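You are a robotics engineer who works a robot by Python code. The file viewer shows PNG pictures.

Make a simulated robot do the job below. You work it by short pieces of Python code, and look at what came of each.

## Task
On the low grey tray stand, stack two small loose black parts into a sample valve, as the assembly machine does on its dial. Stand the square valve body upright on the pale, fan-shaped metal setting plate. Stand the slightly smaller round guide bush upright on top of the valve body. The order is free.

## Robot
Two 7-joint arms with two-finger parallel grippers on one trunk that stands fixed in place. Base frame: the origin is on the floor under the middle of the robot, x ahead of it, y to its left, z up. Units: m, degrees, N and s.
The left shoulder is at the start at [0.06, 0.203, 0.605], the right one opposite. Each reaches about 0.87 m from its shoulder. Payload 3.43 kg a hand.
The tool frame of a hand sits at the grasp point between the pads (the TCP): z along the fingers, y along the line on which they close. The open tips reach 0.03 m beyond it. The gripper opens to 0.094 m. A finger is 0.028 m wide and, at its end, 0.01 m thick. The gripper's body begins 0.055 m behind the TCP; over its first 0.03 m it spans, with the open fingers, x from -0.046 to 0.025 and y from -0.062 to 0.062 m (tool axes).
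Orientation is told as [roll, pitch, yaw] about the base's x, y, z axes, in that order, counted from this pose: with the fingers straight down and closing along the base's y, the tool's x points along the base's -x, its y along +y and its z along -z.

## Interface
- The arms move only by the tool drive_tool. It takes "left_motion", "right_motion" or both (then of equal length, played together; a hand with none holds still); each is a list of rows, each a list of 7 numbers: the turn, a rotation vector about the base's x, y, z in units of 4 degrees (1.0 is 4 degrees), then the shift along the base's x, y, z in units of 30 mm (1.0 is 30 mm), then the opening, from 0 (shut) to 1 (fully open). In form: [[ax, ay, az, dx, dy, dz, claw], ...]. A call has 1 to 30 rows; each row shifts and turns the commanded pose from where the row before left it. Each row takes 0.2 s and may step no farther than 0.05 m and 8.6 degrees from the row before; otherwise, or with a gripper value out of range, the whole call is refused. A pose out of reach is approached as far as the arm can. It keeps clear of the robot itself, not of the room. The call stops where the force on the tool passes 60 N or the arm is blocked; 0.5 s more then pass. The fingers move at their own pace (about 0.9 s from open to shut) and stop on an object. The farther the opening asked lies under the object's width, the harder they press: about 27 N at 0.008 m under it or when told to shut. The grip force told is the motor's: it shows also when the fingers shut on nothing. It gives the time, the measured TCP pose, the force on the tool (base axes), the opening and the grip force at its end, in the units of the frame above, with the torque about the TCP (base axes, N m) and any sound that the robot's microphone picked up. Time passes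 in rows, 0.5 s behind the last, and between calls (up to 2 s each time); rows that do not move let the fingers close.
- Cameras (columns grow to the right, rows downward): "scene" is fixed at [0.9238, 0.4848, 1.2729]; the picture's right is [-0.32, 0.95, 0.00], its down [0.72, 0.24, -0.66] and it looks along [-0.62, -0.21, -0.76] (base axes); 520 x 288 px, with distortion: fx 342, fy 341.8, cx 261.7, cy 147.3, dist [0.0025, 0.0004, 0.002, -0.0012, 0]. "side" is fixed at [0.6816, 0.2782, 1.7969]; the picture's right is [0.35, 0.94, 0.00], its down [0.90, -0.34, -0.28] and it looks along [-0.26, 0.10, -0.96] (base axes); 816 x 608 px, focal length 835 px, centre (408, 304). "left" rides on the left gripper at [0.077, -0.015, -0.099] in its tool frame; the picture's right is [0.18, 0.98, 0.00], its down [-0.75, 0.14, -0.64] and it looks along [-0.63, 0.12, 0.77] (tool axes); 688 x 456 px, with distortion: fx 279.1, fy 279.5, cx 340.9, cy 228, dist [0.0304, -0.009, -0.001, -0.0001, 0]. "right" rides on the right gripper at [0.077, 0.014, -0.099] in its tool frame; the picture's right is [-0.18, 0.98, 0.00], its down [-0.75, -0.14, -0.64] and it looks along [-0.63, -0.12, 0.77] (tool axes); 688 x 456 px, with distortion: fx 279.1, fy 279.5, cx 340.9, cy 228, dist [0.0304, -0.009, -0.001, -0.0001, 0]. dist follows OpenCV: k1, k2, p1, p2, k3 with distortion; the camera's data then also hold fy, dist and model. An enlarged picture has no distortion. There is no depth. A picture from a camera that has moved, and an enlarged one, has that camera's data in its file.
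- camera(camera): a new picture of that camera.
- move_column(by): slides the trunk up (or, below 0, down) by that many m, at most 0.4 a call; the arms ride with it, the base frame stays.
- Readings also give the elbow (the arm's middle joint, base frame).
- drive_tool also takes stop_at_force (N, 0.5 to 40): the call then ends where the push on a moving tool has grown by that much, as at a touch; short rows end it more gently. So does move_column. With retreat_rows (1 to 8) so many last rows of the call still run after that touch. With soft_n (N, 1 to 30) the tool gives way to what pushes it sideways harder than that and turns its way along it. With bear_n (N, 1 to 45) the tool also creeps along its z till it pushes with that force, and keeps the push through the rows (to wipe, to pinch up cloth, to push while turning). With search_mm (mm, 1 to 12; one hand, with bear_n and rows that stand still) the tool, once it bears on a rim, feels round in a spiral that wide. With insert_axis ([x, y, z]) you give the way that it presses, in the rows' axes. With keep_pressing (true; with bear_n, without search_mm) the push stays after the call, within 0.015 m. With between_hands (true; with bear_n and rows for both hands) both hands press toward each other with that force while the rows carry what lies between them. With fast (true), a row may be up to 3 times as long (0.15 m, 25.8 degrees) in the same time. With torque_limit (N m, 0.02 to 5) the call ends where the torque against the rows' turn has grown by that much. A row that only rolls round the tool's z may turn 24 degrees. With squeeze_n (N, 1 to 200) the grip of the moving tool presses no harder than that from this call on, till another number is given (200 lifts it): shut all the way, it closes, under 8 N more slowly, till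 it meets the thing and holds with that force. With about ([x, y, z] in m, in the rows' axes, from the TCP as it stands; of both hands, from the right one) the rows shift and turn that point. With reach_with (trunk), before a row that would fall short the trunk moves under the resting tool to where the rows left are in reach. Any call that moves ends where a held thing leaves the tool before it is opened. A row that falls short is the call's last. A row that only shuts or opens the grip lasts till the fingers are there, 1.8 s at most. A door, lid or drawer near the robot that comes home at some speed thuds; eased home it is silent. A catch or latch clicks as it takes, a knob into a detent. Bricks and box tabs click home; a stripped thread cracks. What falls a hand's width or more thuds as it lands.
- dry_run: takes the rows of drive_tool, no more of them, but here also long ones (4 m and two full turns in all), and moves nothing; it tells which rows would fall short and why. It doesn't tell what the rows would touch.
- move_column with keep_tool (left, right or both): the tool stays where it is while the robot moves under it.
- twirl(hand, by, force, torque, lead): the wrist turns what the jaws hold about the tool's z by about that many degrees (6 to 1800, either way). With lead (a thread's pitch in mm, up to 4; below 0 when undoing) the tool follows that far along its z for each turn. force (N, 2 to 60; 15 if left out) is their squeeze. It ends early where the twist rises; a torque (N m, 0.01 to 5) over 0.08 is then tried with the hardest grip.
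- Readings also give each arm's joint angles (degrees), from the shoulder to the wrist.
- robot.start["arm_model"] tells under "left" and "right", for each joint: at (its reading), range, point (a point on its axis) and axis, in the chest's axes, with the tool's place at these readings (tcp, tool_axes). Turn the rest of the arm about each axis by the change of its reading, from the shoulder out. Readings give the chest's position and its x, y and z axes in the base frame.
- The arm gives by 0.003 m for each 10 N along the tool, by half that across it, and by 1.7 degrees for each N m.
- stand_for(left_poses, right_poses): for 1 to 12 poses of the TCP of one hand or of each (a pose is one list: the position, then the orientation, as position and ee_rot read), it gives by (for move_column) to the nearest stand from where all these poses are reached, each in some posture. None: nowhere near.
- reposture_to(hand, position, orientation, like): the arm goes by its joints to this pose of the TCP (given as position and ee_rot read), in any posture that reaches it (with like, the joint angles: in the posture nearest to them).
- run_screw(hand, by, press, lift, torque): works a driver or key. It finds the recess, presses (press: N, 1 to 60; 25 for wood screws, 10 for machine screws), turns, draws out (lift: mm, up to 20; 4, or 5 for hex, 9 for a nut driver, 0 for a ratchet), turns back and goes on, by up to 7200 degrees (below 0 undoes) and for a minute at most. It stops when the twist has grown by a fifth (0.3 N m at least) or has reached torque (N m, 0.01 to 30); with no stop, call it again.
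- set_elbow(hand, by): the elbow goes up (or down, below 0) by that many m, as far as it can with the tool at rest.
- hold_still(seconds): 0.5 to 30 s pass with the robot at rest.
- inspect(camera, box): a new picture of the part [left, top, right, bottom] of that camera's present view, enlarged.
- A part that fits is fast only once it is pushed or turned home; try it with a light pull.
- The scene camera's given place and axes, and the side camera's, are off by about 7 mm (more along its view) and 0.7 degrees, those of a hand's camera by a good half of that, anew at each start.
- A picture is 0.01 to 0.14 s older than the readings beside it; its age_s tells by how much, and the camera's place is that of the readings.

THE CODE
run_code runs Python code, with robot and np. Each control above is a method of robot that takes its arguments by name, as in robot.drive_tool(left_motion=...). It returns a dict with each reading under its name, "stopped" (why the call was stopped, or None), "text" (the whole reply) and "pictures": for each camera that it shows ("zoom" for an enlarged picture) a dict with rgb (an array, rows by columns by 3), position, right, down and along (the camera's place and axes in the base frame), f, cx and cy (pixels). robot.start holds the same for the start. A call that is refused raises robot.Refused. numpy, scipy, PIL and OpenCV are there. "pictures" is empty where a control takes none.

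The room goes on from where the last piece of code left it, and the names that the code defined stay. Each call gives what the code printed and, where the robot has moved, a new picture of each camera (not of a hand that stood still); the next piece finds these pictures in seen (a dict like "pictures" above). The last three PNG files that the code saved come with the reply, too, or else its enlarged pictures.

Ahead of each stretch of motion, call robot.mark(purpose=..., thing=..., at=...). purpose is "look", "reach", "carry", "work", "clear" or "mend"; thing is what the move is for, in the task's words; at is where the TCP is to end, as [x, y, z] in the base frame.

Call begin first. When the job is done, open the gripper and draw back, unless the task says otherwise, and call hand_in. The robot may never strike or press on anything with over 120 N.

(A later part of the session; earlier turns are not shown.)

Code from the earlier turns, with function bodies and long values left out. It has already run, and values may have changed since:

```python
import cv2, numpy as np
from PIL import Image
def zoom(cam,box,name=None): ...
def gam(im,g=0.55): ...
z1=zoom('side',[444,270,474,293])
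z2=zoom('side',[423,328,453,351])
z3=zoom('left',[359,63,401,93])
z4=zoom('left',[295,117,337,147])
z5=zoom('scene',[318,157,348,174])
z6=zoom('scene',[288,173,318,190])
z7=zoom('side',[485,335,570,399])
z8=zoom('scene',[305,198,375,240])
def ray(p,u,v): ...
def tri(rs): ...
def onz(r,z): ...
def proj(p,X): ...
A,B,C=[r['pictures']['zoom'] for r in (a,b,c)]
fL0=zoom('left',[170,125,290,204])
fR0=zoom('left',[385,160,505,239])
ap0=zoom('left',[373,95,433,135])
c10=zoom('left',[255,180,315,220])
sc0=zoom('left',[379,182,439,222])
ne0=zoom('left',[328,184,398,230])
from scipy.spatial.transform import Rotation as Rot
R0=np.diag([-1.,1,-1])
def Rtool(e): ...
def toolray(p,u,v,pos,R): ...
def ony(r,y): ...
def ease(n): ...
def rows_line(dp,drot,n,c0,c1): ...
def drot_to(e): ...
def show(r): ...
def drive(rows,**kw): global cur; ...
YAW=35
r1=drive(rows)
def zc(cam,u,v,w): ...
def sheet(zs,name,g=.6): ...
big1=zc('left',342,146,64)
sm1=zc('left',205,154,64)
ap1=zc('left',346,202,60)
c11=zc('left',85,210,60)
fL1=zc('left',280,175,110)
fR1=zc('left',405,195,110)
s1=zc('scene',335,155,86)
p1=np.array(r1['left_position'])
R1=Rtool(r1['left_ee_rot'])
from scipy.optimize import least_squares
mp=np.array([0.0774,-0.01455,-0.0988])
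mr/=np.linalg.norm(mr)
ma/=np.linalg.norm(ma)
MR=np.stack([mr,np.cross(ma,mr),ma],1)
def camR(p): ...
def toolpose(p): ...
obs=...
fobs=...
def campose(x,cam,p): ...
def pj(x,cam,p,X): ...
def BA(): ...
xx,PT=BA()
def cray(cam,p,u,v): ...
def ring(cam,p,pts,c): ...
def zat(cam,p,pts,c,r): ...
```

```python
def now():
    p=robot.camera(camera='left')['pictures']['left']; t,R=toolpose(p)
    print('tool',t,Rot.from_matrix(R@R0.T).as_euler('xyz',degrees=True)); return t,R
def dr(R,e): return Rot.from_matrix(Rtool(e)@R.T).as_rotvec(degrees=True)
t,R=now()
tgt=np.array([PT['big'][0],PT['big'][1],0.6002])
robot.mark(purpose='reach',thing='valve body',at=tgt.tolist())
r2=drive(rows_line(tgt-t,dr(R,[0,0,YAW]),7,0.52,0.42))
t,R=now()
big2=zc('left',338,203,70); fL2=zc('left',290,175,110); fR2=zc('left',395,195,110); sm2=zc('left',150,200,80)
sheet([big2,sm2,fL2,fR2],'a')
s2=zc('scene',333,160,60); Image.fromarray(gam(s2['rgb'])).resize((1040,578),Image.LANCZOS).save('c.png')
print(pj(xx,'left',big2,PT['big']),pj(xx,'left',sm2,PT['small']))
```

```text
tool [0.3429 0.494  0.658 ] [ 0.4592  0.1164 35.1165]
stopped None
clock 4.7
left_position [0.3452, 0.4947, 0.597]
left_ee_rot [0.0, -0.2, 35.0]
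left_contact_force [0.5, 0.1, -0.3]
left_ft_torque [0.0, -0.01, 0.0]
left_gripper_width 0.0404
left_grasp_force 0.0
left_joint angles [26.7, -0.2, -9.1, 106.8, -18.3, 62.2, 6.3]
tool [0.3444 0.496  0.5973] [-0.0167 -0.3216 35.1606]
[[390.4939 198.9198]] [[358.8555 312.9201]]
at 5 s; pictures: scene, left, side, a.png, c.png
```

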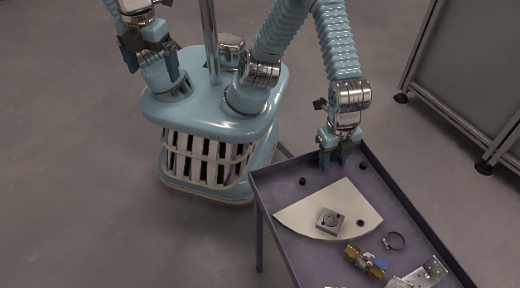

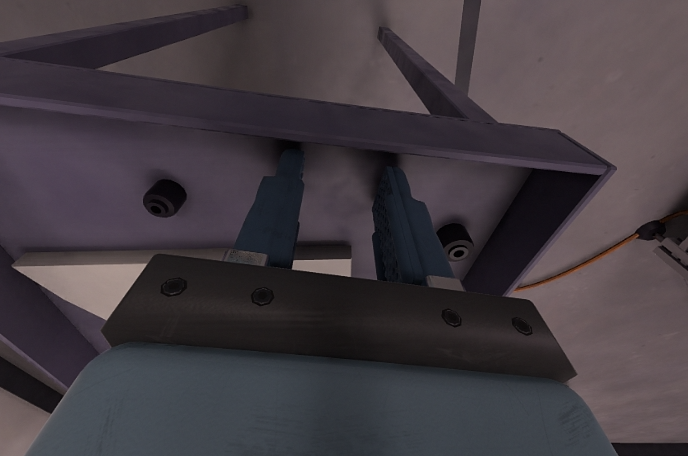

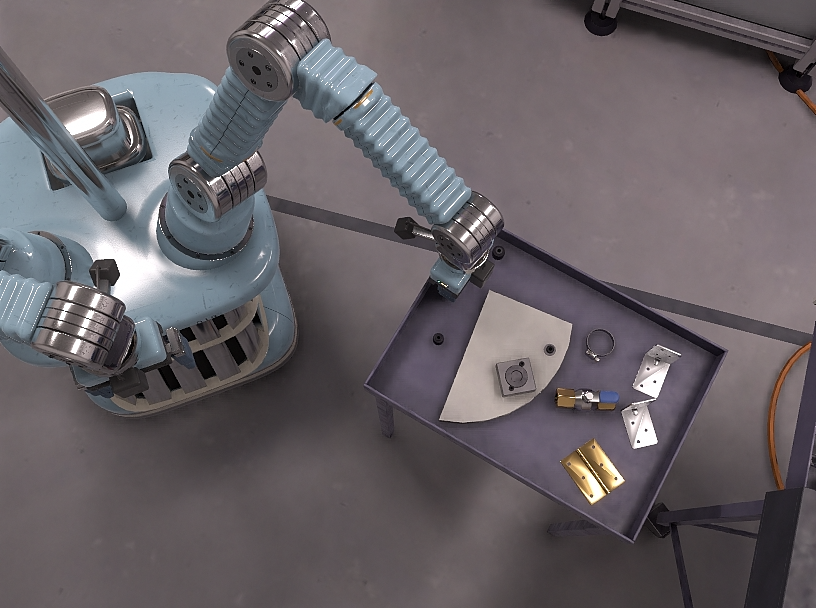

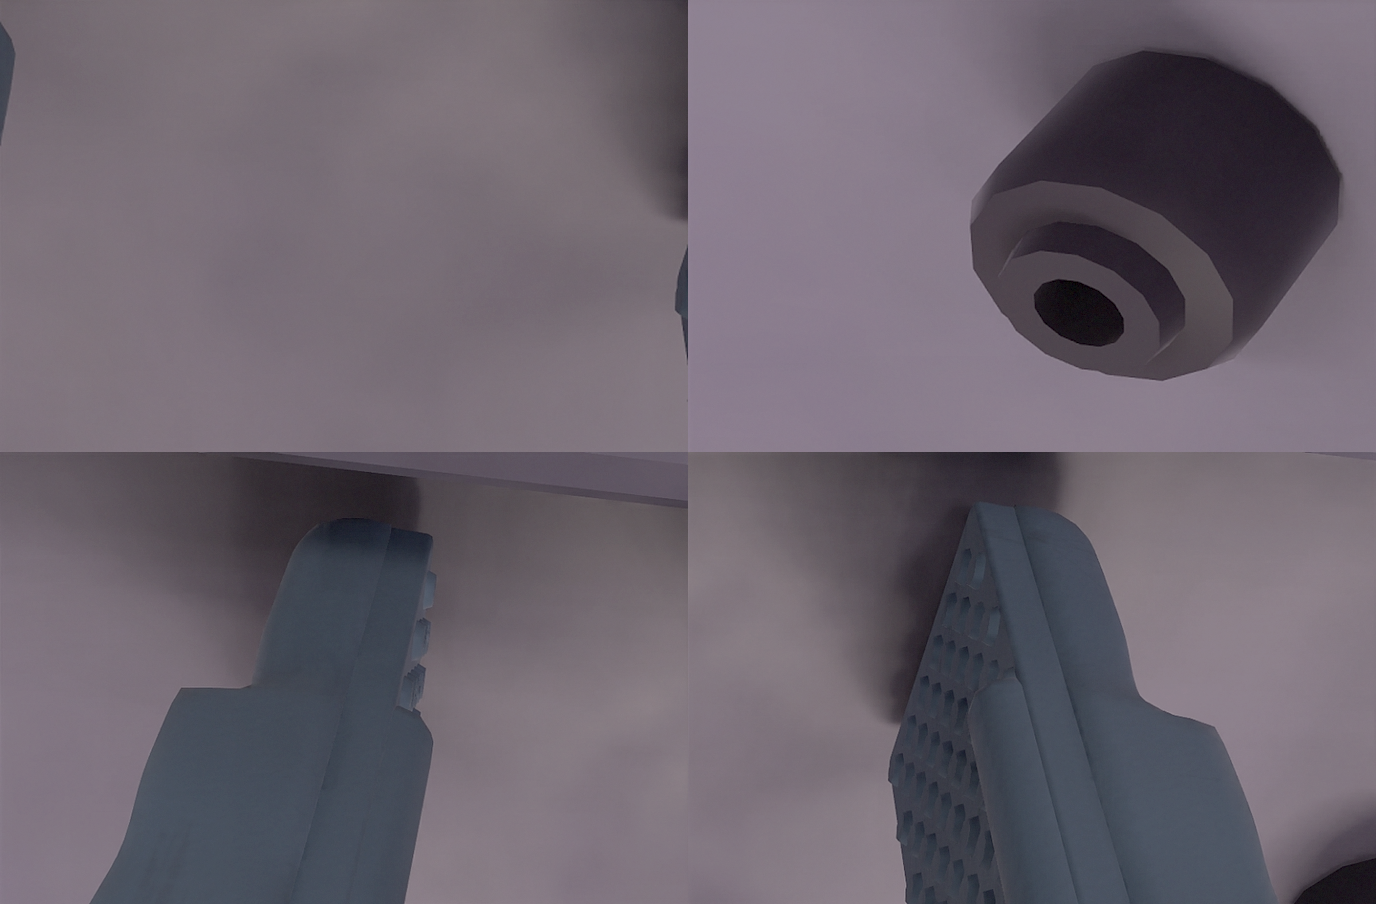

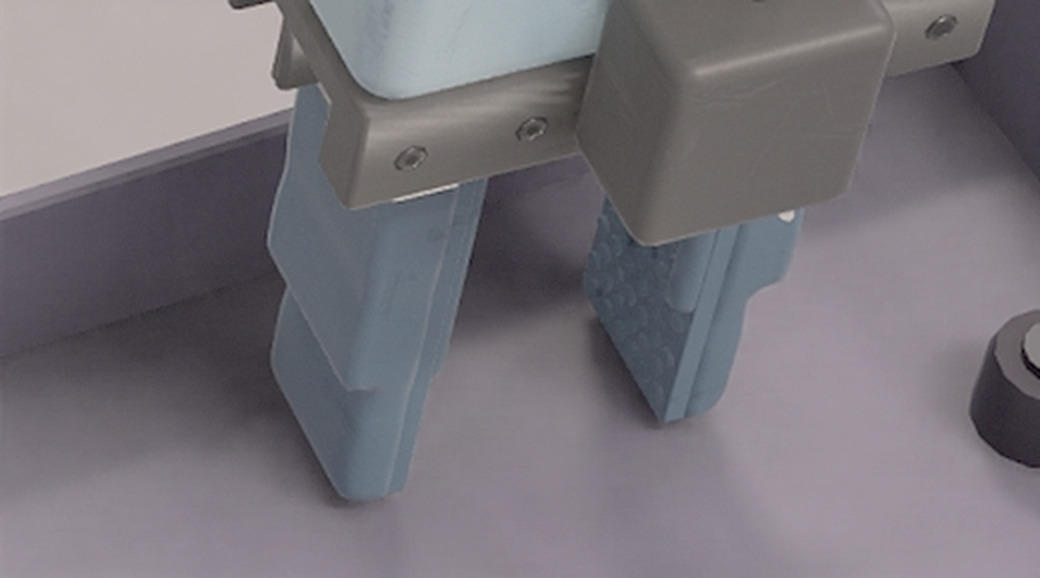

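```python
print(r2['text'])
bL=zc('left',455,243,70); bS=zc('side',498,252,40); bC=zc('scene',363,165,40)
Image.fromarray(gam(bL['rgb'])).save('a.png');Image.fromarray(gam(bS['rgb'])).save('b.png');Image.fromarray(gam(bC['rgb'])).save('c.png')
```

```text
clock: 4.7
left_position: [0.3452, 0.4947, 0.597]
left_ee_rot: [0.0, -0.2, 35.0]
left_contact_force: [0.5, 0.1, -0.3]
left_ft_torque: [0.0, -0.01, 0.0]
left_gripper_width: 0.0404
left_grasp_force: 0.0
left_joint angles: [26.7, -0.2, -9.1, 106.8, -18.3, 62.2, 6.3]
left_elbow: [0.0915, 0.3371, 0.9206]
right_position: [0.3782, 0.0545, 0.8065]
right_ee_rot: [-0.1, 0.1, 0.0]
right_contact_force: [-0.5, -0.2, -0.7]
right_ft_torque: [0.02, 0.01, 0.02]
right_gripper_width: 0.094
right_grasp_force: 0.0
right_joint angles: [-43.1, 25.0, 10.9, 71.9, -16.5, 99.7, 53.2]
right_elbow: [0.1867, -0.1856, 0.9268]
left joints allow a turn about the tool's z of: [170.0, -160.0]
trunk travel left (down, up): [-0.16, 0.09]
chest position: [0.0016, 0.0008, 0.604]
chest axes: [[1.0, 0.0, -0.0017], [0.0, 1.0, -0.0014], [0.0017, 0.0014, 1.0]]
at 5 s; pictures: a.png, b.png, c.png
```

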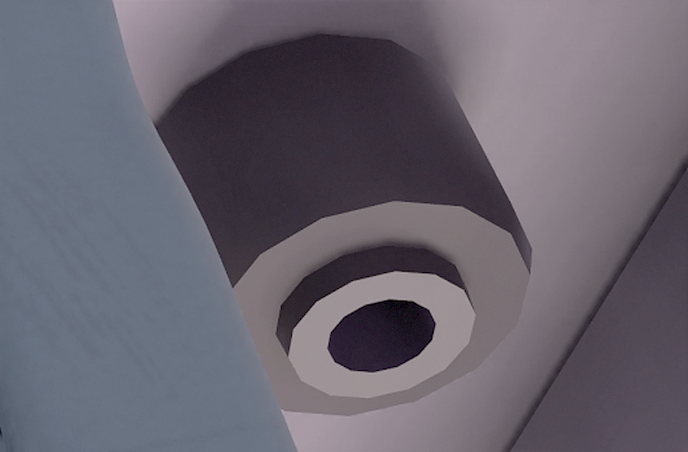

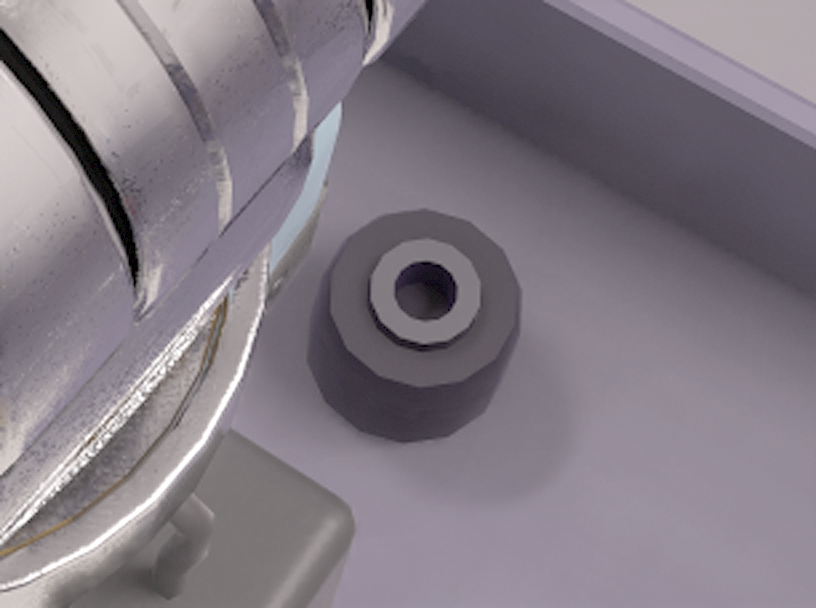

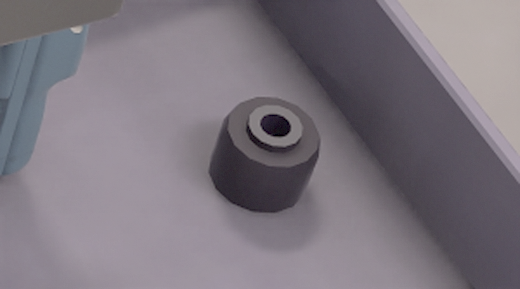

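```python
ap2=zc('left',350,252,60); c12=zc('left',32,260,60); co2=zc('left',600,175,90); w2=zc('left',520,270,120)
sheet([ap2,c12,co2,w2],'a')
obs+=[('big2','left',bL,382,335.5),('big2','side',bS,425.5,291.5),('big2','scene',bC,275,126),('small','left',sm2,391,312)]
fobs+=[(fL2,434,82,1,-1,.0404),(fR2,285,49,1,1,.0404),(fR2,201,316,-1,1,.0404)]
print(onz(cray('left',bL,382,335.5),.5824),onz(cray('side',bS,425.5,291.5),.5824),onz(cray('scene',bC,275,126),.5824),onz(cray('left',sm2,391,312),.5825))
xx,PT=BA()
```

```text
[0.322  0.5719 0.5824] [0.3223 0.5723 0.5824] [0.3228 0.5729 0.5824] [0.4172 0.4361 0.5825]
cost 22.18288879339264 max 2.8129787077445556
[[-0.0013  0.0019  0.0008]
 [ 0.0004  0.009  -0.0015]
 [ 0.0009  0.0006 -0.0114]
 [ 0.003   0.0073 -0.0024]
 [ 0.0052 -0.0016  0.0015]
 [-0.006   0.0083  0.0085]
 [ 0.0137  0.0006  0.0302]]
big [0.3458 0.4992 0.5784] [0.0004 0.0005 0.0014]
small [0.4204 0.4364 0.5783] [0.0006 0.0005 0.0012]
apex [0.3758 0.5379 0.5725] [0.0005 0.0006 0.0013]
apexb [0.3762 0.5387 0.5595] [0.0009 0.0011 0.0023]
c1 [0.537  0.392  0.5721] [0.0009 0.0007 0.0014]
c1b [0.5365 0.3919 0.5613] [0.0018 0.0008 0.002 ]
screw [0.4962 0.5878 0.5802] [0.0008 0.0008 0.0015]
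s1 [0.5042 0.5359 0.5937] [0.0008 0.0008 0.0014]
s2 [0.5326 0.5074 0.5936] [0.0008 0.0008 0.0015]
big2 [0.3231 0.5753 0.5786] [0.0005 0.0008 0.0012]
at 5 s; pictures: a.png
```

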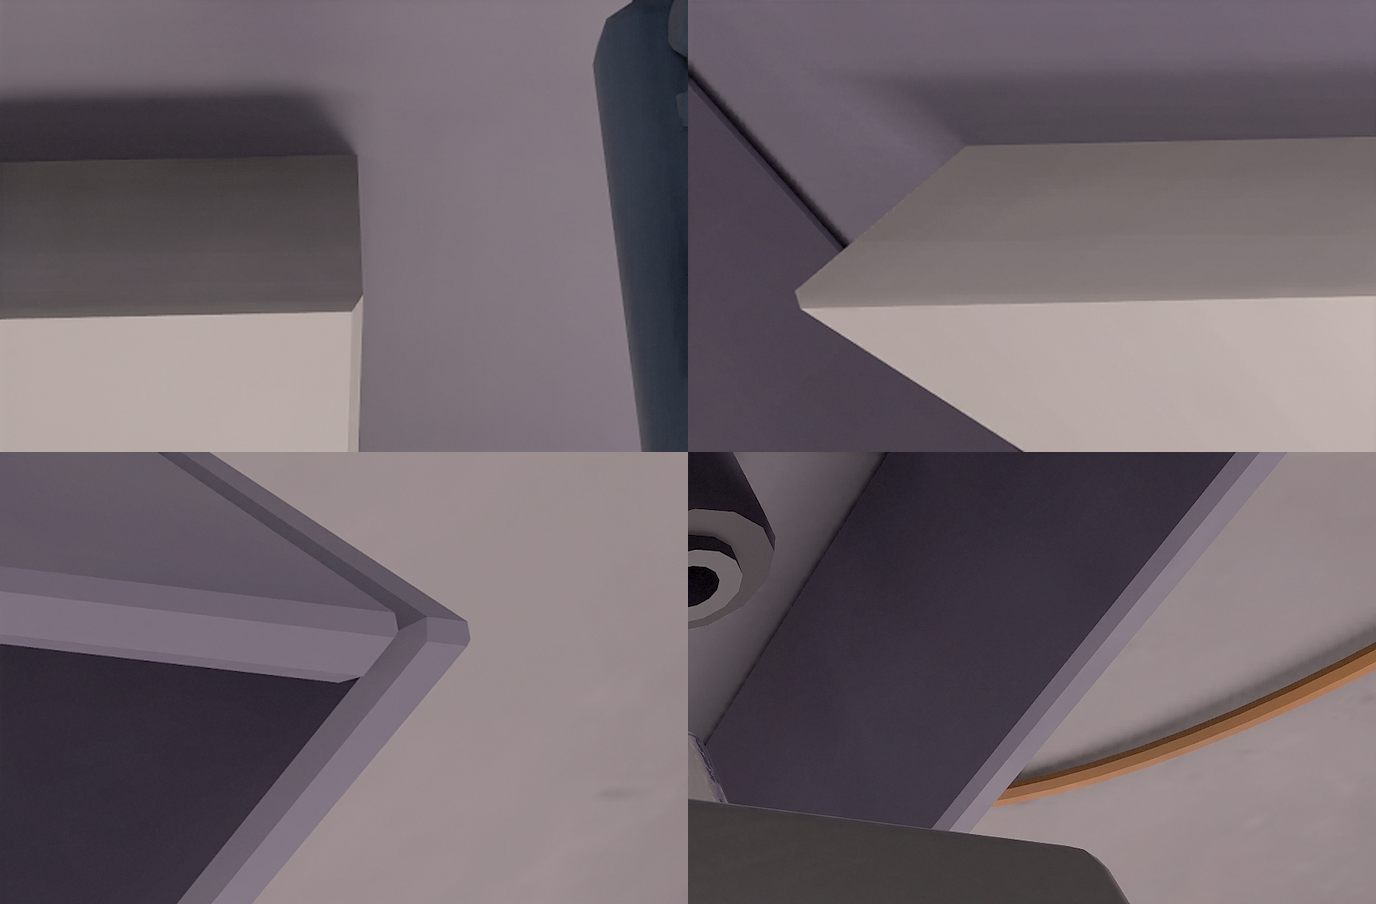

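```python
obs+=[('apex','left',ap2,363,295),('apexb','left',ap2,357,155),('c1','left',c12,106,291),('c1b','left',c12,279,146)]
def key(p): return tuple(np.round(p['position'],4))
def BA(sp=.0004,sr=.0015):
    names=list(dict.fromkeys(o[0] for o in obs)); views=list(dict.fromkeys(key(o[2]) for o in obs if o[1]=='left'))
    X0=np.concatenate([tri([ray(o[2],o[3],o[4]) for o in obs if o[0]==n])[0] for n in names]); K=21+len(X0)
    def res(x):
        r=[x[0:3]/.003,x[3:6]/.005,x[6:9]/.006,x[9:12]/.009,x[12:15]/.006,x[15:18]/.009,[(x[18]-.014)/.0007,(x[19]-.0005)/.0007,(x[20]-.03)/.0007]]
        V=x[K:].reshape(-1,6); r+= [V[:,:3].ravel()/sp,V[:,3:].ravel()/sr]
        for n,cam,p,u,v in obs:
            k=21+3*names.index(n); X=x[k:k+3]
            if cam=='left':
                w=V[views.index(key(p))]; X=X+w[:3]+np.cross(w[3:],X-p['position'])
            r.append((pj(x,cam,p,X)[0]-[u,v])/p['f']/(0.0006 if cam=='left' else 0.0005))
        for p,u,v,sx,sy,w in fobs:
            t,R=toolpose(p); X=t+R@np.array([sx*x[18],sy*(w/2+x[19]),x[20]])
            r.append((pj(x,'left',p,X)[0]-[u,v])/p['f']/0.0025)
        return np.concatenate(r)
    s=least_squares(res,np.concatenate([np.zeros(18),[.014,.0005,.03],X0,np.zeros(6*len(views))]),x_scale=0.001)
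    sd=np.sqrt(np.diag(np.linalg.inv(s.jac.T@s.jac)))
    print('cost',s.cost,'max',abs(s.fun).max()); print(s.x[:21].reshape(-1,3)); print(s.x[K:].reshape(-1,6))
    for i,n in enumerate(names): print(n,s.x[21+3*i:24+3*i],sd[21+3*i:24+3*i])
    return s.x,{n:s.x[21+3*i:24+3*i] for i,n in enumerate(names)}
xx,PT=BA()
print('big base',ring('left',bL,[(323,34),(390,40),(442,71),(249,50),(190,88)],PT['big2']))
print('small base',ring('left',sm2,[(456,50),(517,57),(628,129),(653,177),(405,66)],PT['small']))
zf=PT['big2'][2]-.0168
wa=onz(cray('left',w2,20,285),zf); wb=onz(cray('left',w2,195,5),zf); d=(wa-wb)/np.linalg.norm(wa-wb); nrm=np.array([-d[1],d[0],0])
print('side wall foot',wa,wb,d,np.degrees(np.arctan2(d[1],d[0])),'dist',(wa-PT['big2'])@nrm)
o,dd=cray('left',w2,400,178); print('wall top',o+dd*((wa-o)@nrm)/(dd@nrm))
o,dd=cray('left',co2,360,225); cc=o+dd*((wa-o)@nrm)/(dd@nrm); print('corner',cc,(PT['big2']-cc)@d)
```

```text
cost 13.048281188701356 max 1.5116149977902233
[[-0.0009  0.0021 -0.0002]
 [ 0.0003  0.0064 -0.0006]
 [ 0.001  -0.0003 -0.0091]
 [ 0.0031  0.0069 -0.0009]
 [ 0.0064 -0.0026  0.0031]
 [-0.0051  0.0072  0.0108]
 [ 0.0138  0.0007  0.0302]]
[[ 0.0001  0.      0.      0.0003 -0.0004 -0.0006]
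 [-0.0002 -0.0003  0.0004 -0.001  -0.0003  0.0001]
 [ 0.      0.0003 -0.0004  0.0004  0.      0.0003]]
big [0.3452 0.4988 0.5801] [0.0006 0.0006 0.0015]
small [0.4195 0.4358 0.58  ] [0.0007 0.0006 0.0015]
apex [0.3751 0.5373 0.5739] [0.0006 0.0007 0.0015]
apexb [0.3751 0.5374 0.5627] [0.0007 0.0008 0.0016]
c1 [0.5356 0.3916 0.5735] [0.001  0.0008 0.0017]
c1b [0.5358 0.3916 0.5621] [0.0011 0.0009 0.0017]
screw [0.4953 0.5868 0.5815] [0.0009 0.0009 0.0015]
s1 [0.5032 0.5351 0.595 ] [0.0009 0.0009 0.0015]
s2 [0.5315 0.5067 0.5949] [0.0009 0.0009 0.0015]
big2 [0.3229 0.5745 0.5799] [0.0006 0.0009 0.0014]
big base (array([0.5635, 0.0101]), np.float64(0.0001132513812618103))
small base (array([0.5622, 0.0081]), np.float64(0.0006097166014578329))
side wall foot [0.3392 0.6207 0.5631] [0.3018 0.5903 0.5631] [0.7769 0.6296 0.    ] 39.01930889839472 dist 0.025576637630289785
wall top [0.2947 0.5846 0.5974]
corner [0.2552 0.5526 0.5977] 0.0663408483841037
at 5 s; pictures: none, as the robot has not moved
```

```python
def sm(x): x=np.clip(x,0,1); return x*x*(3-2*x)
def rows_path(P,A,Cl):
    P=np.array(P);A=np.array(A)
    rows=[[*((A[i+1]-A[i])/4),*((P[i+1]-P[i])/.03),Cl[i+1]] for i in range(len(P)-1)]
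    return [[float(x) for x in r] for r in rows]
t,R=now(); YAW=-51
tgt=np.array([PT['big2'][0],PT['big2'][1]-.0003,0.640]); n=20
rv=dr(R,[0,0,YAW]); P=[];Ar=[]
for i in range(n+1):
    s=sm((i-3)/17); p=t+(tgt-t)*s; p[2]=t[2]+(0.648-t[2])*sm(i/6)+(tgt[2]-0.648)*sm((i-13)/7)
    P.append(p);Ar.append(rv*s)
rows=rows_path(P,Ar,[.42]*(n+1))
dd=robot.dry_run(left_motion=rows)['text'];print(dd)
if 'every row is in reach' in dd:
    robot.mark(purpose='mend',thing='valve body',at=tgt.tolist())
    r3=drive(rows); t,R=now(); print('tgt',tgt)
    pc=r3['pictures'].get('left') or robot.camera(camera='left')['pictures']['left']
    u,v=pj(xx,'left',pc,PT['big2'])[0]; big3=zc('left',u,v-5,70); print(pj(xx,'left',big3,PT['big2']))
    Image.fromarray(gam(big3['rgb'])).save('a.png')
```

```text
tool [0.3444 0.496  0.5973] [-0.0167 -0.3216 35.1606]
every row is in reach
stopped None
clock 9.1
left_position [0.3245, 0.5736, 0.6395]
left_ee_rot [-0.3, 0.0, -51.0]
left_contact_force [0.3, -1.1, 0.2]
left_ft_torque [-0.01, 0.01, 0.0]
left_gripper_width 0.0404
left_grasp_force 0.0
left_joint angles [31.4, 3.3, -14.5, 90.8, -13.8, 72.0, -94.1]
tool [0.3246 0.5743 0.6401] [ -0.2549   0.0081 -51.2023]
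tgt [0.3229 0.5742 0.64  ]
[[347.9411 273.388 ]]
at 9 s; pictures: scene, left, side, a.png
```

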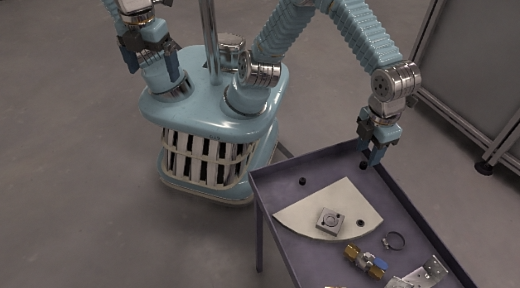

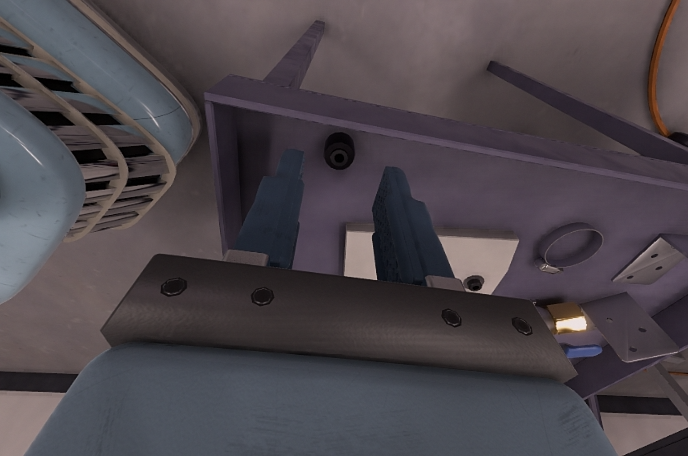

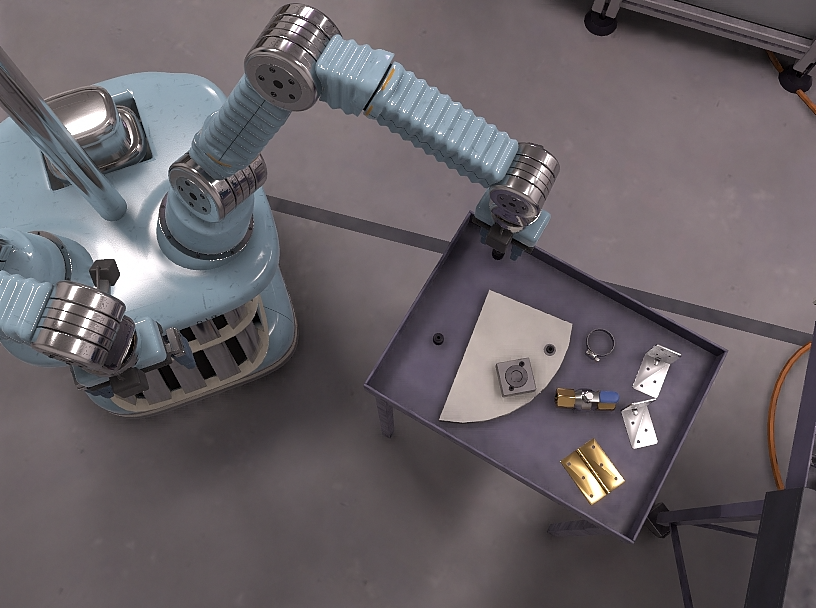

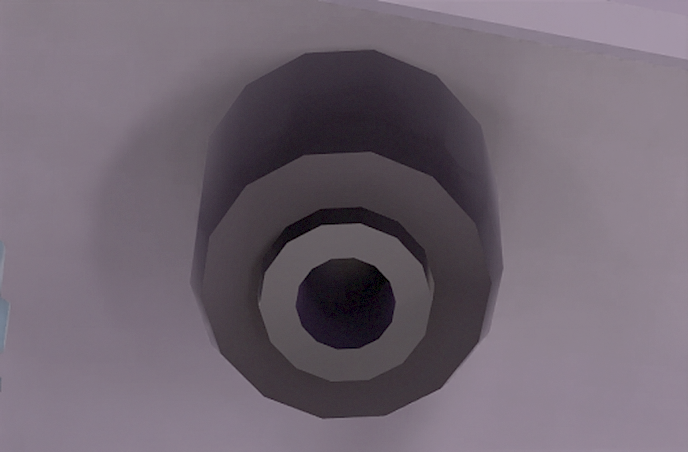

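```python
ap3=zc('left',347,228,60); sc3=zc('left',475,283,60)
sheet([ap3,sc3],'a'); print(pj(xx,'left',ap3,[PT['apex'],PT['apexb']]),pj(xx,'left',sc3,PT['screw']))
```

```text
[[341.4394 237.4459]
 [338.4127 134.1073]] [[355.2545 259.0529]]
at 9 s; pictures: a.png
```

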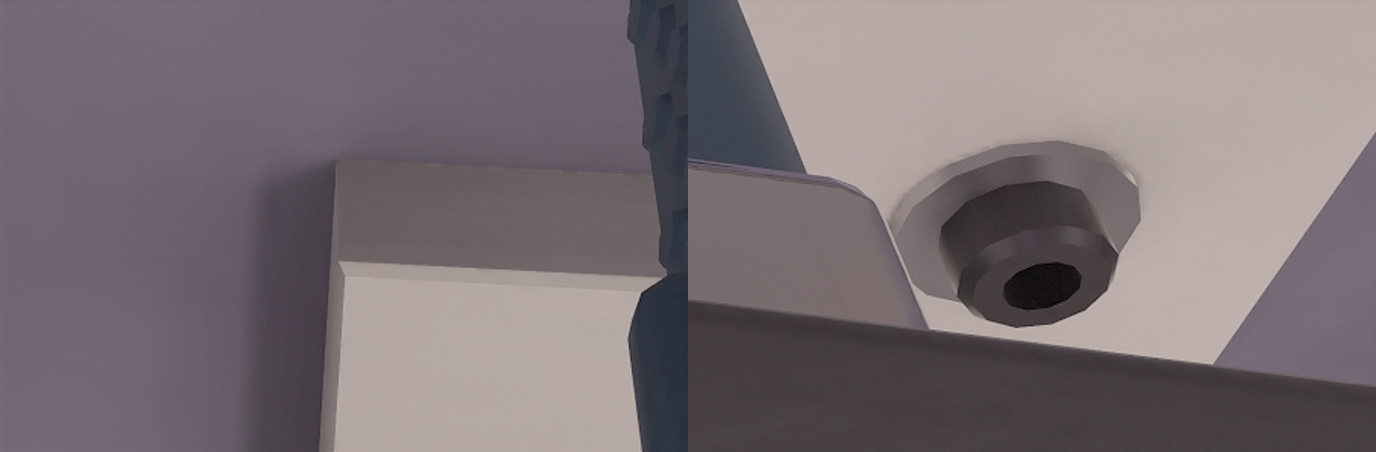

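```python
obs+=[('apex','left',ap3,339,261),('apexb','left',ap3,336,159),('screw','left',sc3,355,285),('big2','left',big3,345.5,303)]
xx,PT=BA(.0005,.002)
print('big base',ring('left',big3,[(306,52),(374,49),(437,75),(481,126),(246,84)],PT['big2']))
print(onz(cray('left',big3,345.5,303),PT['big2'][2]))
```

```text
cost 13.932391716243641 max 1.2982200808060167
[[-0.0006  0.0021 -0.0007]
 [-0.0003  0.0042 -0.0007]
 [ 0.0011 -0.0007 -0.0075]
 [ 0.0031  0.0065 -0.0001]
 [ 0.0064 -0.0035  0.0045]
 [-0.005   0.0072  0.0117]
 [ 0.0138  0.0008  0.0302]]
[[ 0.0001  0.      0.0001  0.0001 -0.0001 -0.0007]
 [-0.0002 -0.0003  0.0004 -0.0012  0.0002  0.0005]
 [-0.0002  0.0004 -0.0006  0.      0.0002  0.0009]
 [ 0.0003 -0.0001  0.0003 -0.0002 -0.0016 -0.0001]]
big [0.3451 0.4983 0.5813] [0.0005 0.0004 0.0012]
small [0.4192 0.4354 0.5811] [0.0006 0.0005 0.0011]
apex [0.375  0.5367 0.5751] [0.0005 0.0005 0.0011]
apexb [0.3749 0.5366 0.564 ] [0.0005 0.0005 0.0011]
c1 [0.535  0.3911 0.5748] [0.0009 0.0008 0.0013]
c1b [0.5353 0.3911 0.5634] [0.001  0.0008 0.0014]
screw [0.495  0.5859 0.5828] [0.0007 0.0007 0.0012]
s1 [0.5028 0.5344 0.5962] [0.0007 0.0007 0.0012]
s2 [0.531  0.506  0.5961] [0.0008 0.0007 0.0012]
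big2 [0.323  0.5737 0.5811] [0.0005 0.0004 0.0011]
big base (array([0.5677, 0.0104]), np.float64(0.000292407032775277))
[0.3238 0.5734 0.5811]
at 9 s; pictures: none, as the robot has not moved
```

```python
t,R=now()
tgt=np.array([0.3235,0.5736,0.598])
robot.mark(purpose='reach',thing='valve body',at=tgt.tolist())
r4=drive(rows_line(tgt-t,dr(R,[0,0,YAW]),7,0.42,0.42))
t,R=now()
big4=zc('left',340,192,80); print(pj(xx,'left',big4,PT['big2']))
Image.fromarray(gam(big4['rgb'])).save('a.png')
s2=zc('scene',364,160,60); Image.fromarray(gam(s2['rgb'])).resize((1040,578),Image.LANCZOS).save('c.png')
```

```text
tool [0.3246 0.5743 0.6401] [ -0.2549   0.0081 -51.2023]
stopped None
clock 10.9
left_position [0.3221, 0.5742, 0.5986]
left_ee_rot [-0.3, 0.0, -51.0]
left_contact_force [-0.5, -0.5, 0.6]
left_ft_torque [0.0, 0.03, 0.03]
left_gripper_width 0.0404
left_grasp_force 0.2
left_joint angles [32.5, 5.0, -15.4, 95.8, -13.4, 65.1, -94.5]
tool [0.3212 0.5741 0.5981] [ -0.3616   0.1257 -50.9328]
[[368.3413 287.1915]]
at 11 s; pictures: scene, left, side, a.png, c.png
```

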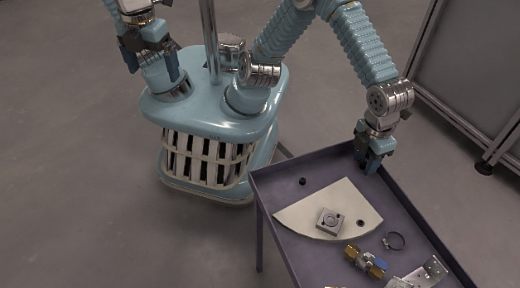

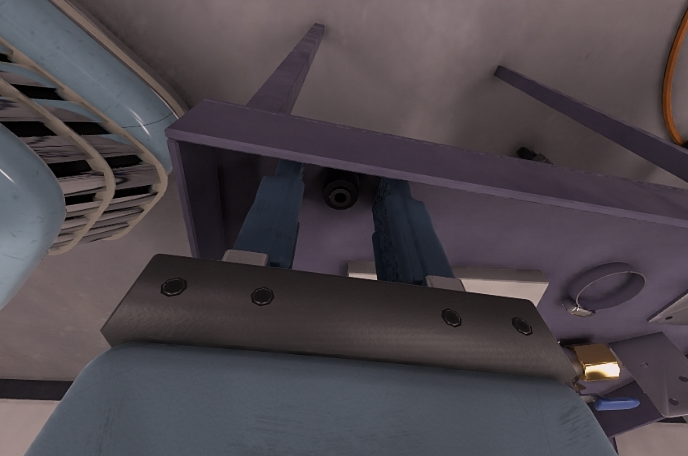

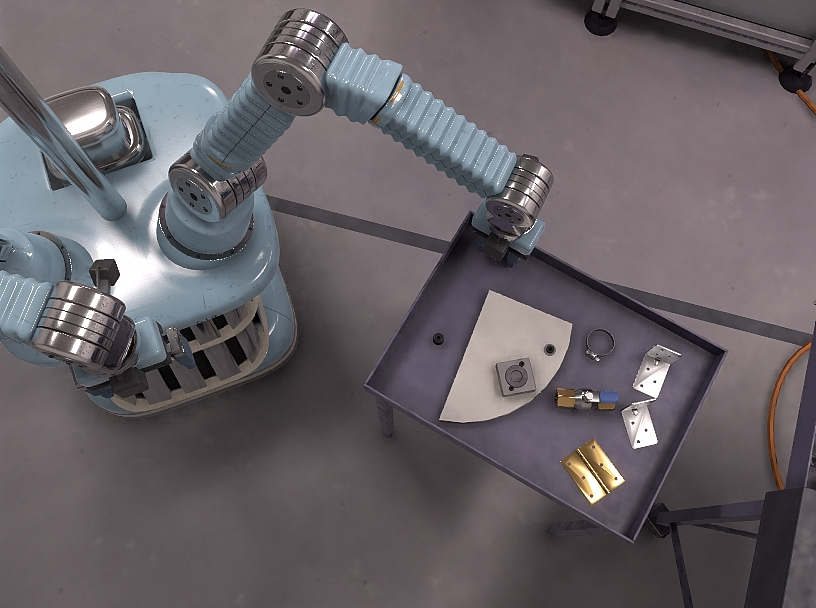

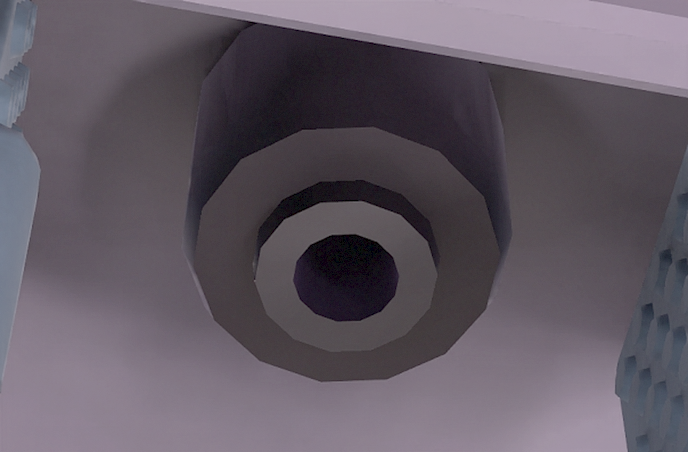

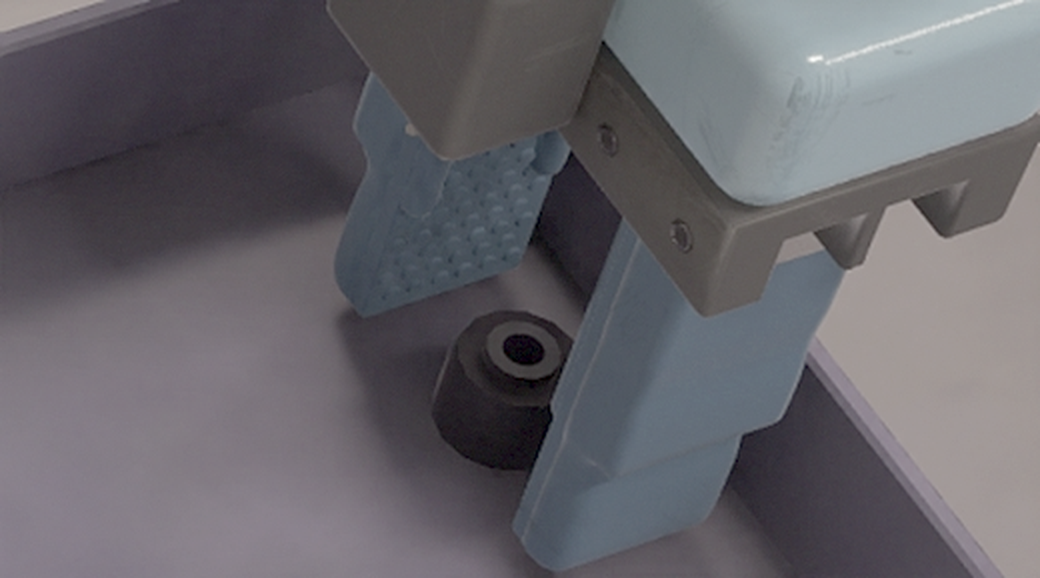

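```python
def intool(p,c,pts,r):
    """centre of a level ring of radius r in the tool frame"""
    t,R=toolpose(p)
    def tr(u,v):
        o,d=cray('left',p,u,v); return R.T@(o-t),R.T@d
    f=lambda q:[np.linalg.norm(onz(tr(u,v),q[2])[:2]-q[:2])-r for u,v in pts]
    s=least_squares(f,[0,0,.018],x_scale=.001); return s.x,np.abs(s.fun).max()
print(intool(big4,None,[(303,129),(374,127),(438,151),(483,197),(501,255),(488,311),(446,355),(387,379),(320,381),(258,359),(213,318),(194,265),(203,207),(242,159)],.0093))
robot.mark(purpose='reach',thing='valve body',at=tgt.tolist())
r5=drive([[0,0,0,0,0,0,0]],squeeze_n=12)
t,R=now()
big5=zc('left',340,192,80); Image.fromarray(gam(big5['rgb'])).save('a.png')
```

```text
(array([-0.0024,  0.0002,  0.021 ]), np.float64(0.00014092152837672477))
stopped None
clock 12.6
left_position [0.3225, 0.5738, 0.5977]
left_ee_rot [-0.3, 0.3, -51.0]
left_contact_force [0.1, -0.3, -0.4]
left_ft_torque [0.01, -0.03, -0.01]
left_gripper_width 0.0193
left_grasp_force 10.0
left_joint angles [32.5, 4.8, -15.4, 96.1, -13.6, 64.8, -94.3]
tool [0.3216 0.5742 0.5994] [ -0.2171   0.2791 -50.9308]
at 13 s; pictures: scene, left, side, a.png
```

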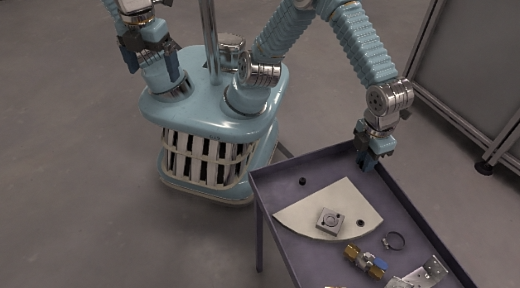

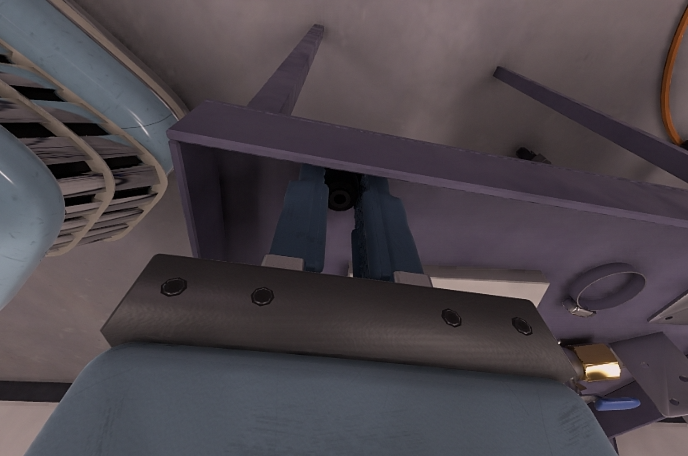

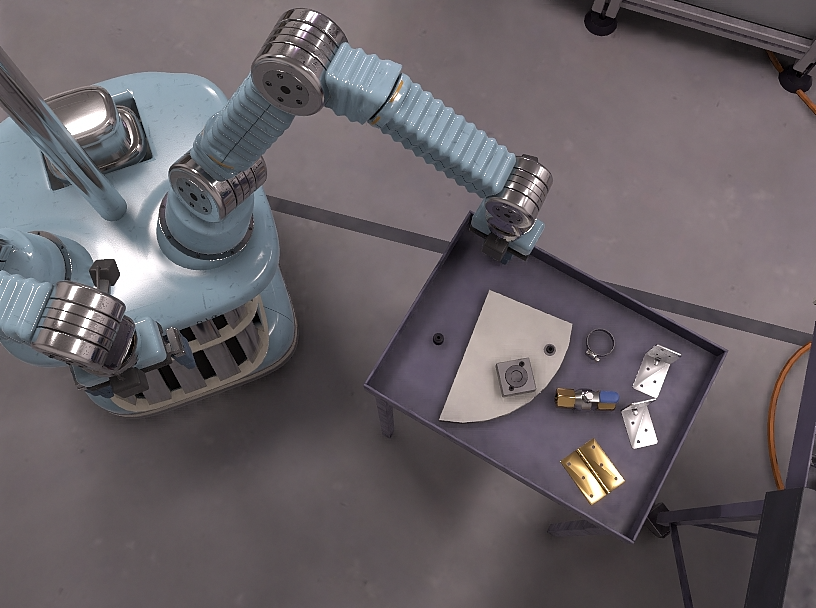

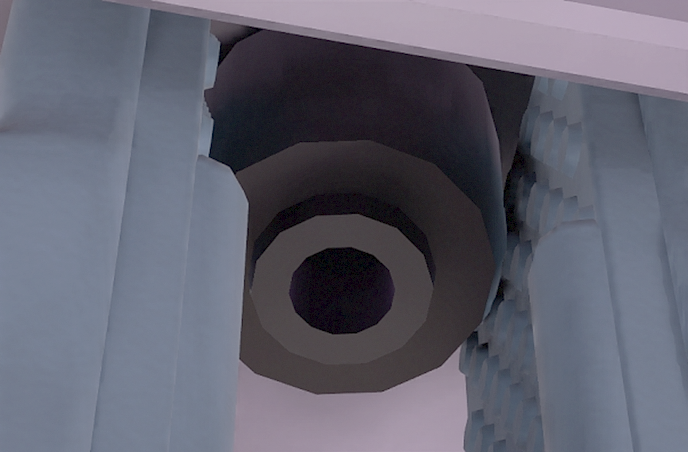

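```python
t=np.array([0.3218,0.5741,0.5985])
tgt=np.array([0.433,0.531,0.619]); n=16; P=[]
for i in range(n+1):
    s=sm((i-2)/12); p=t+(tgt-t)*s; p[2]=t[2]+(0.642-t[2])*sm(i/6)+(tgt[2]-0.642)*sm((i-9)/7); P.append(p)
rows=rows_path(P,np.zeros((n+1,3)),[0]*(n+1))
robot.mark(purpose='carry',thing='valve body',at=[0.433,0.531,0.610])
r6=drive(rows); t,R=now()
big6=zc('left',340,192,80); Image.fromarray(gam(big6['rgb'])).save('a.png')
u,v=pj(xx,'scene',seen['scene'],[.433,.531,.595])[0]
s6=zc('scene',u,v,50); Image.fromarray(gam(s6['rgb'])).resize((1040,578),Image.LANCZOS).save('c.png')
```

```text
stopped None
clock 16.3
left_position [0.4353, 0.5305, 0.6184]
left_ee_rot [0.0, 0.0, -50.9]
left_contact_force [0.2, 0.1, -0.3]
left_ft_torque [0.01, 0.0, 0.03]
left_gripper_width 0.0193
left_grasp_force 10.3
left_joint angles [23.9, 14.5, -9.8, 82.8, -15.1, 72.0, -80.9]
tool [0.4347 0.5323 0.6201] [  0.0898   0.0198 -51.0209]
at 16 s; pictures: scene, left, side, a.png, c.png
```

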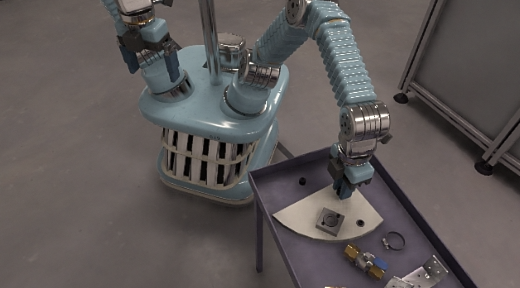

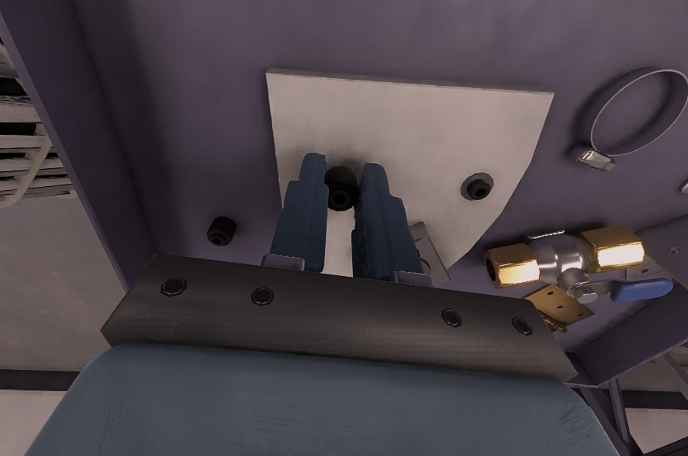

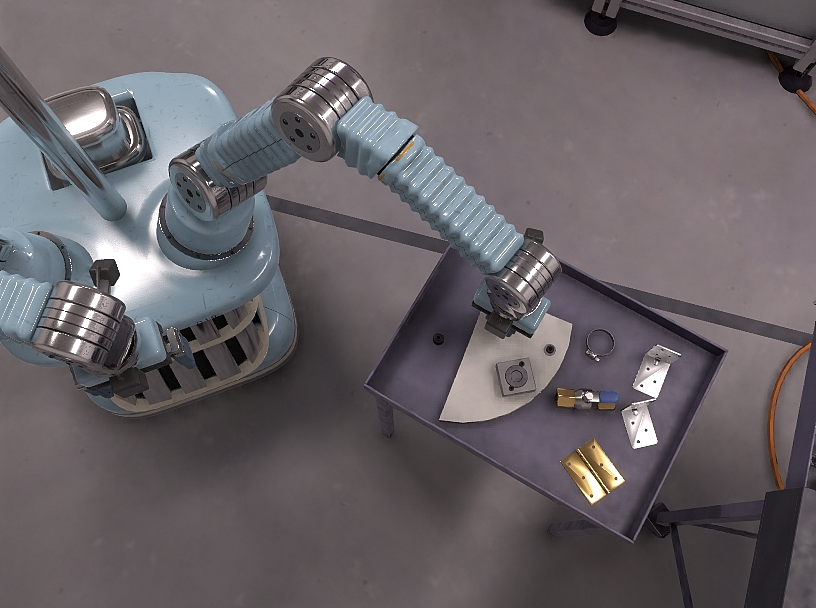

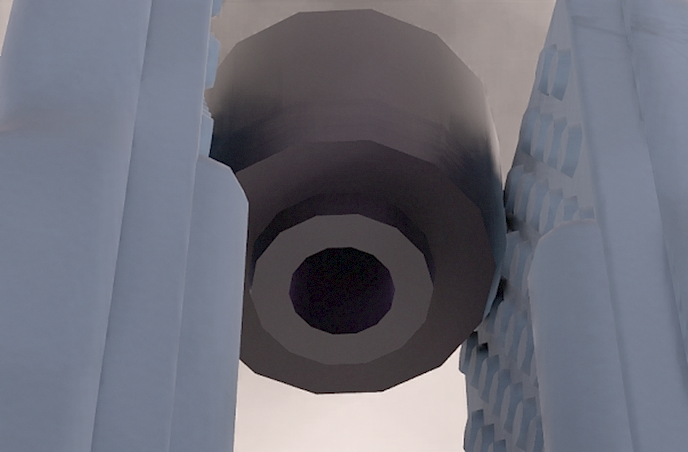

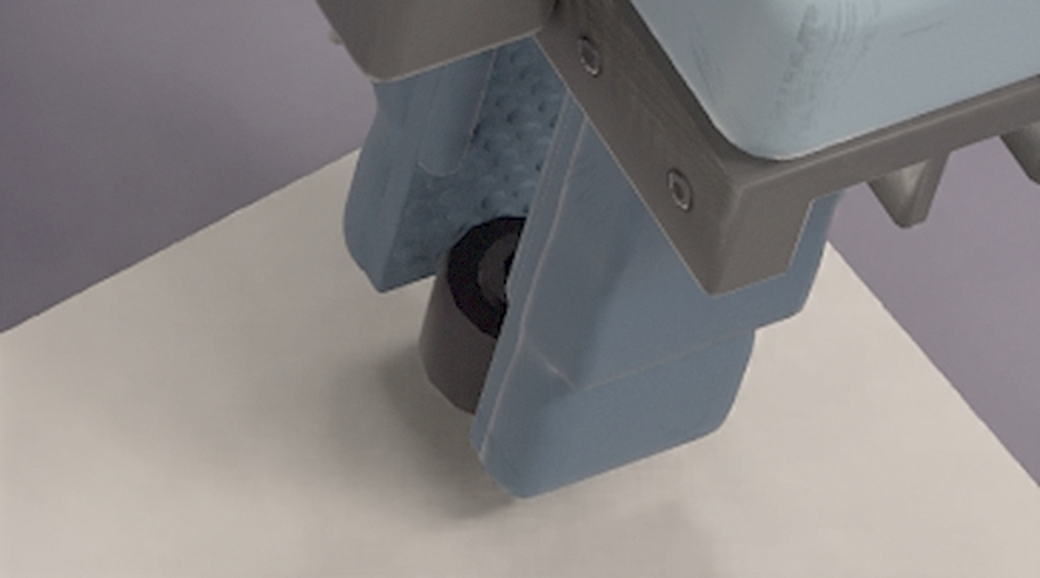

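```python
ap6=zc('left',268,72,60); sc6=zc('left',478,187,60); sm6=zc('left',221,231,60)
sheet([ap6,sc6,sm6,big6],'b')
robot.mark(purpose='carry',thing='valve body',at=[0.434,0.531,0.610])
steps=[.0015,.002,.002,.0015]+[.0008]*9
r7=drive([[0,0,0,0,0,-s/.03,0] for s in steps],stop_at_force=2.5)
t,R=now()
big7=zc('left',340,192,80); Image.fromarray(gam(big7['rgb'])).save('a.png')
s7=zc('scene',u,v,50); Image.fromarray(gam(s7['rgb'])).resize((1040,578),Image.LANCZOS).save('c.png')
```

```text
stopped stopped in row 10 (left hand): the force on the tool changed by as much as was asked; the commanded pose now lies on the row's line, as far along as the tool got
clock 18.7
left_position [0.4343, 0.5315, 0.6091]
left_ee_rot [0.0, 0.0, -50.9]
left_contact_force [0.3, 0.6, -0.6]
left_ft_torque [0.01, 0.01, -0.03]
left_gripper_width 0.0193
left_grasp_force 10.8
left_joint angles [24.3, 14.7, -10.0, 84.0, -15.0, 70.5, -81.0]
tool [0.4341 0.5315 0.61  ] [  0.0553   0.1395 -51.0723]
at 19 s; pictures: scene, left, side, b.png, a.png, c.png
```

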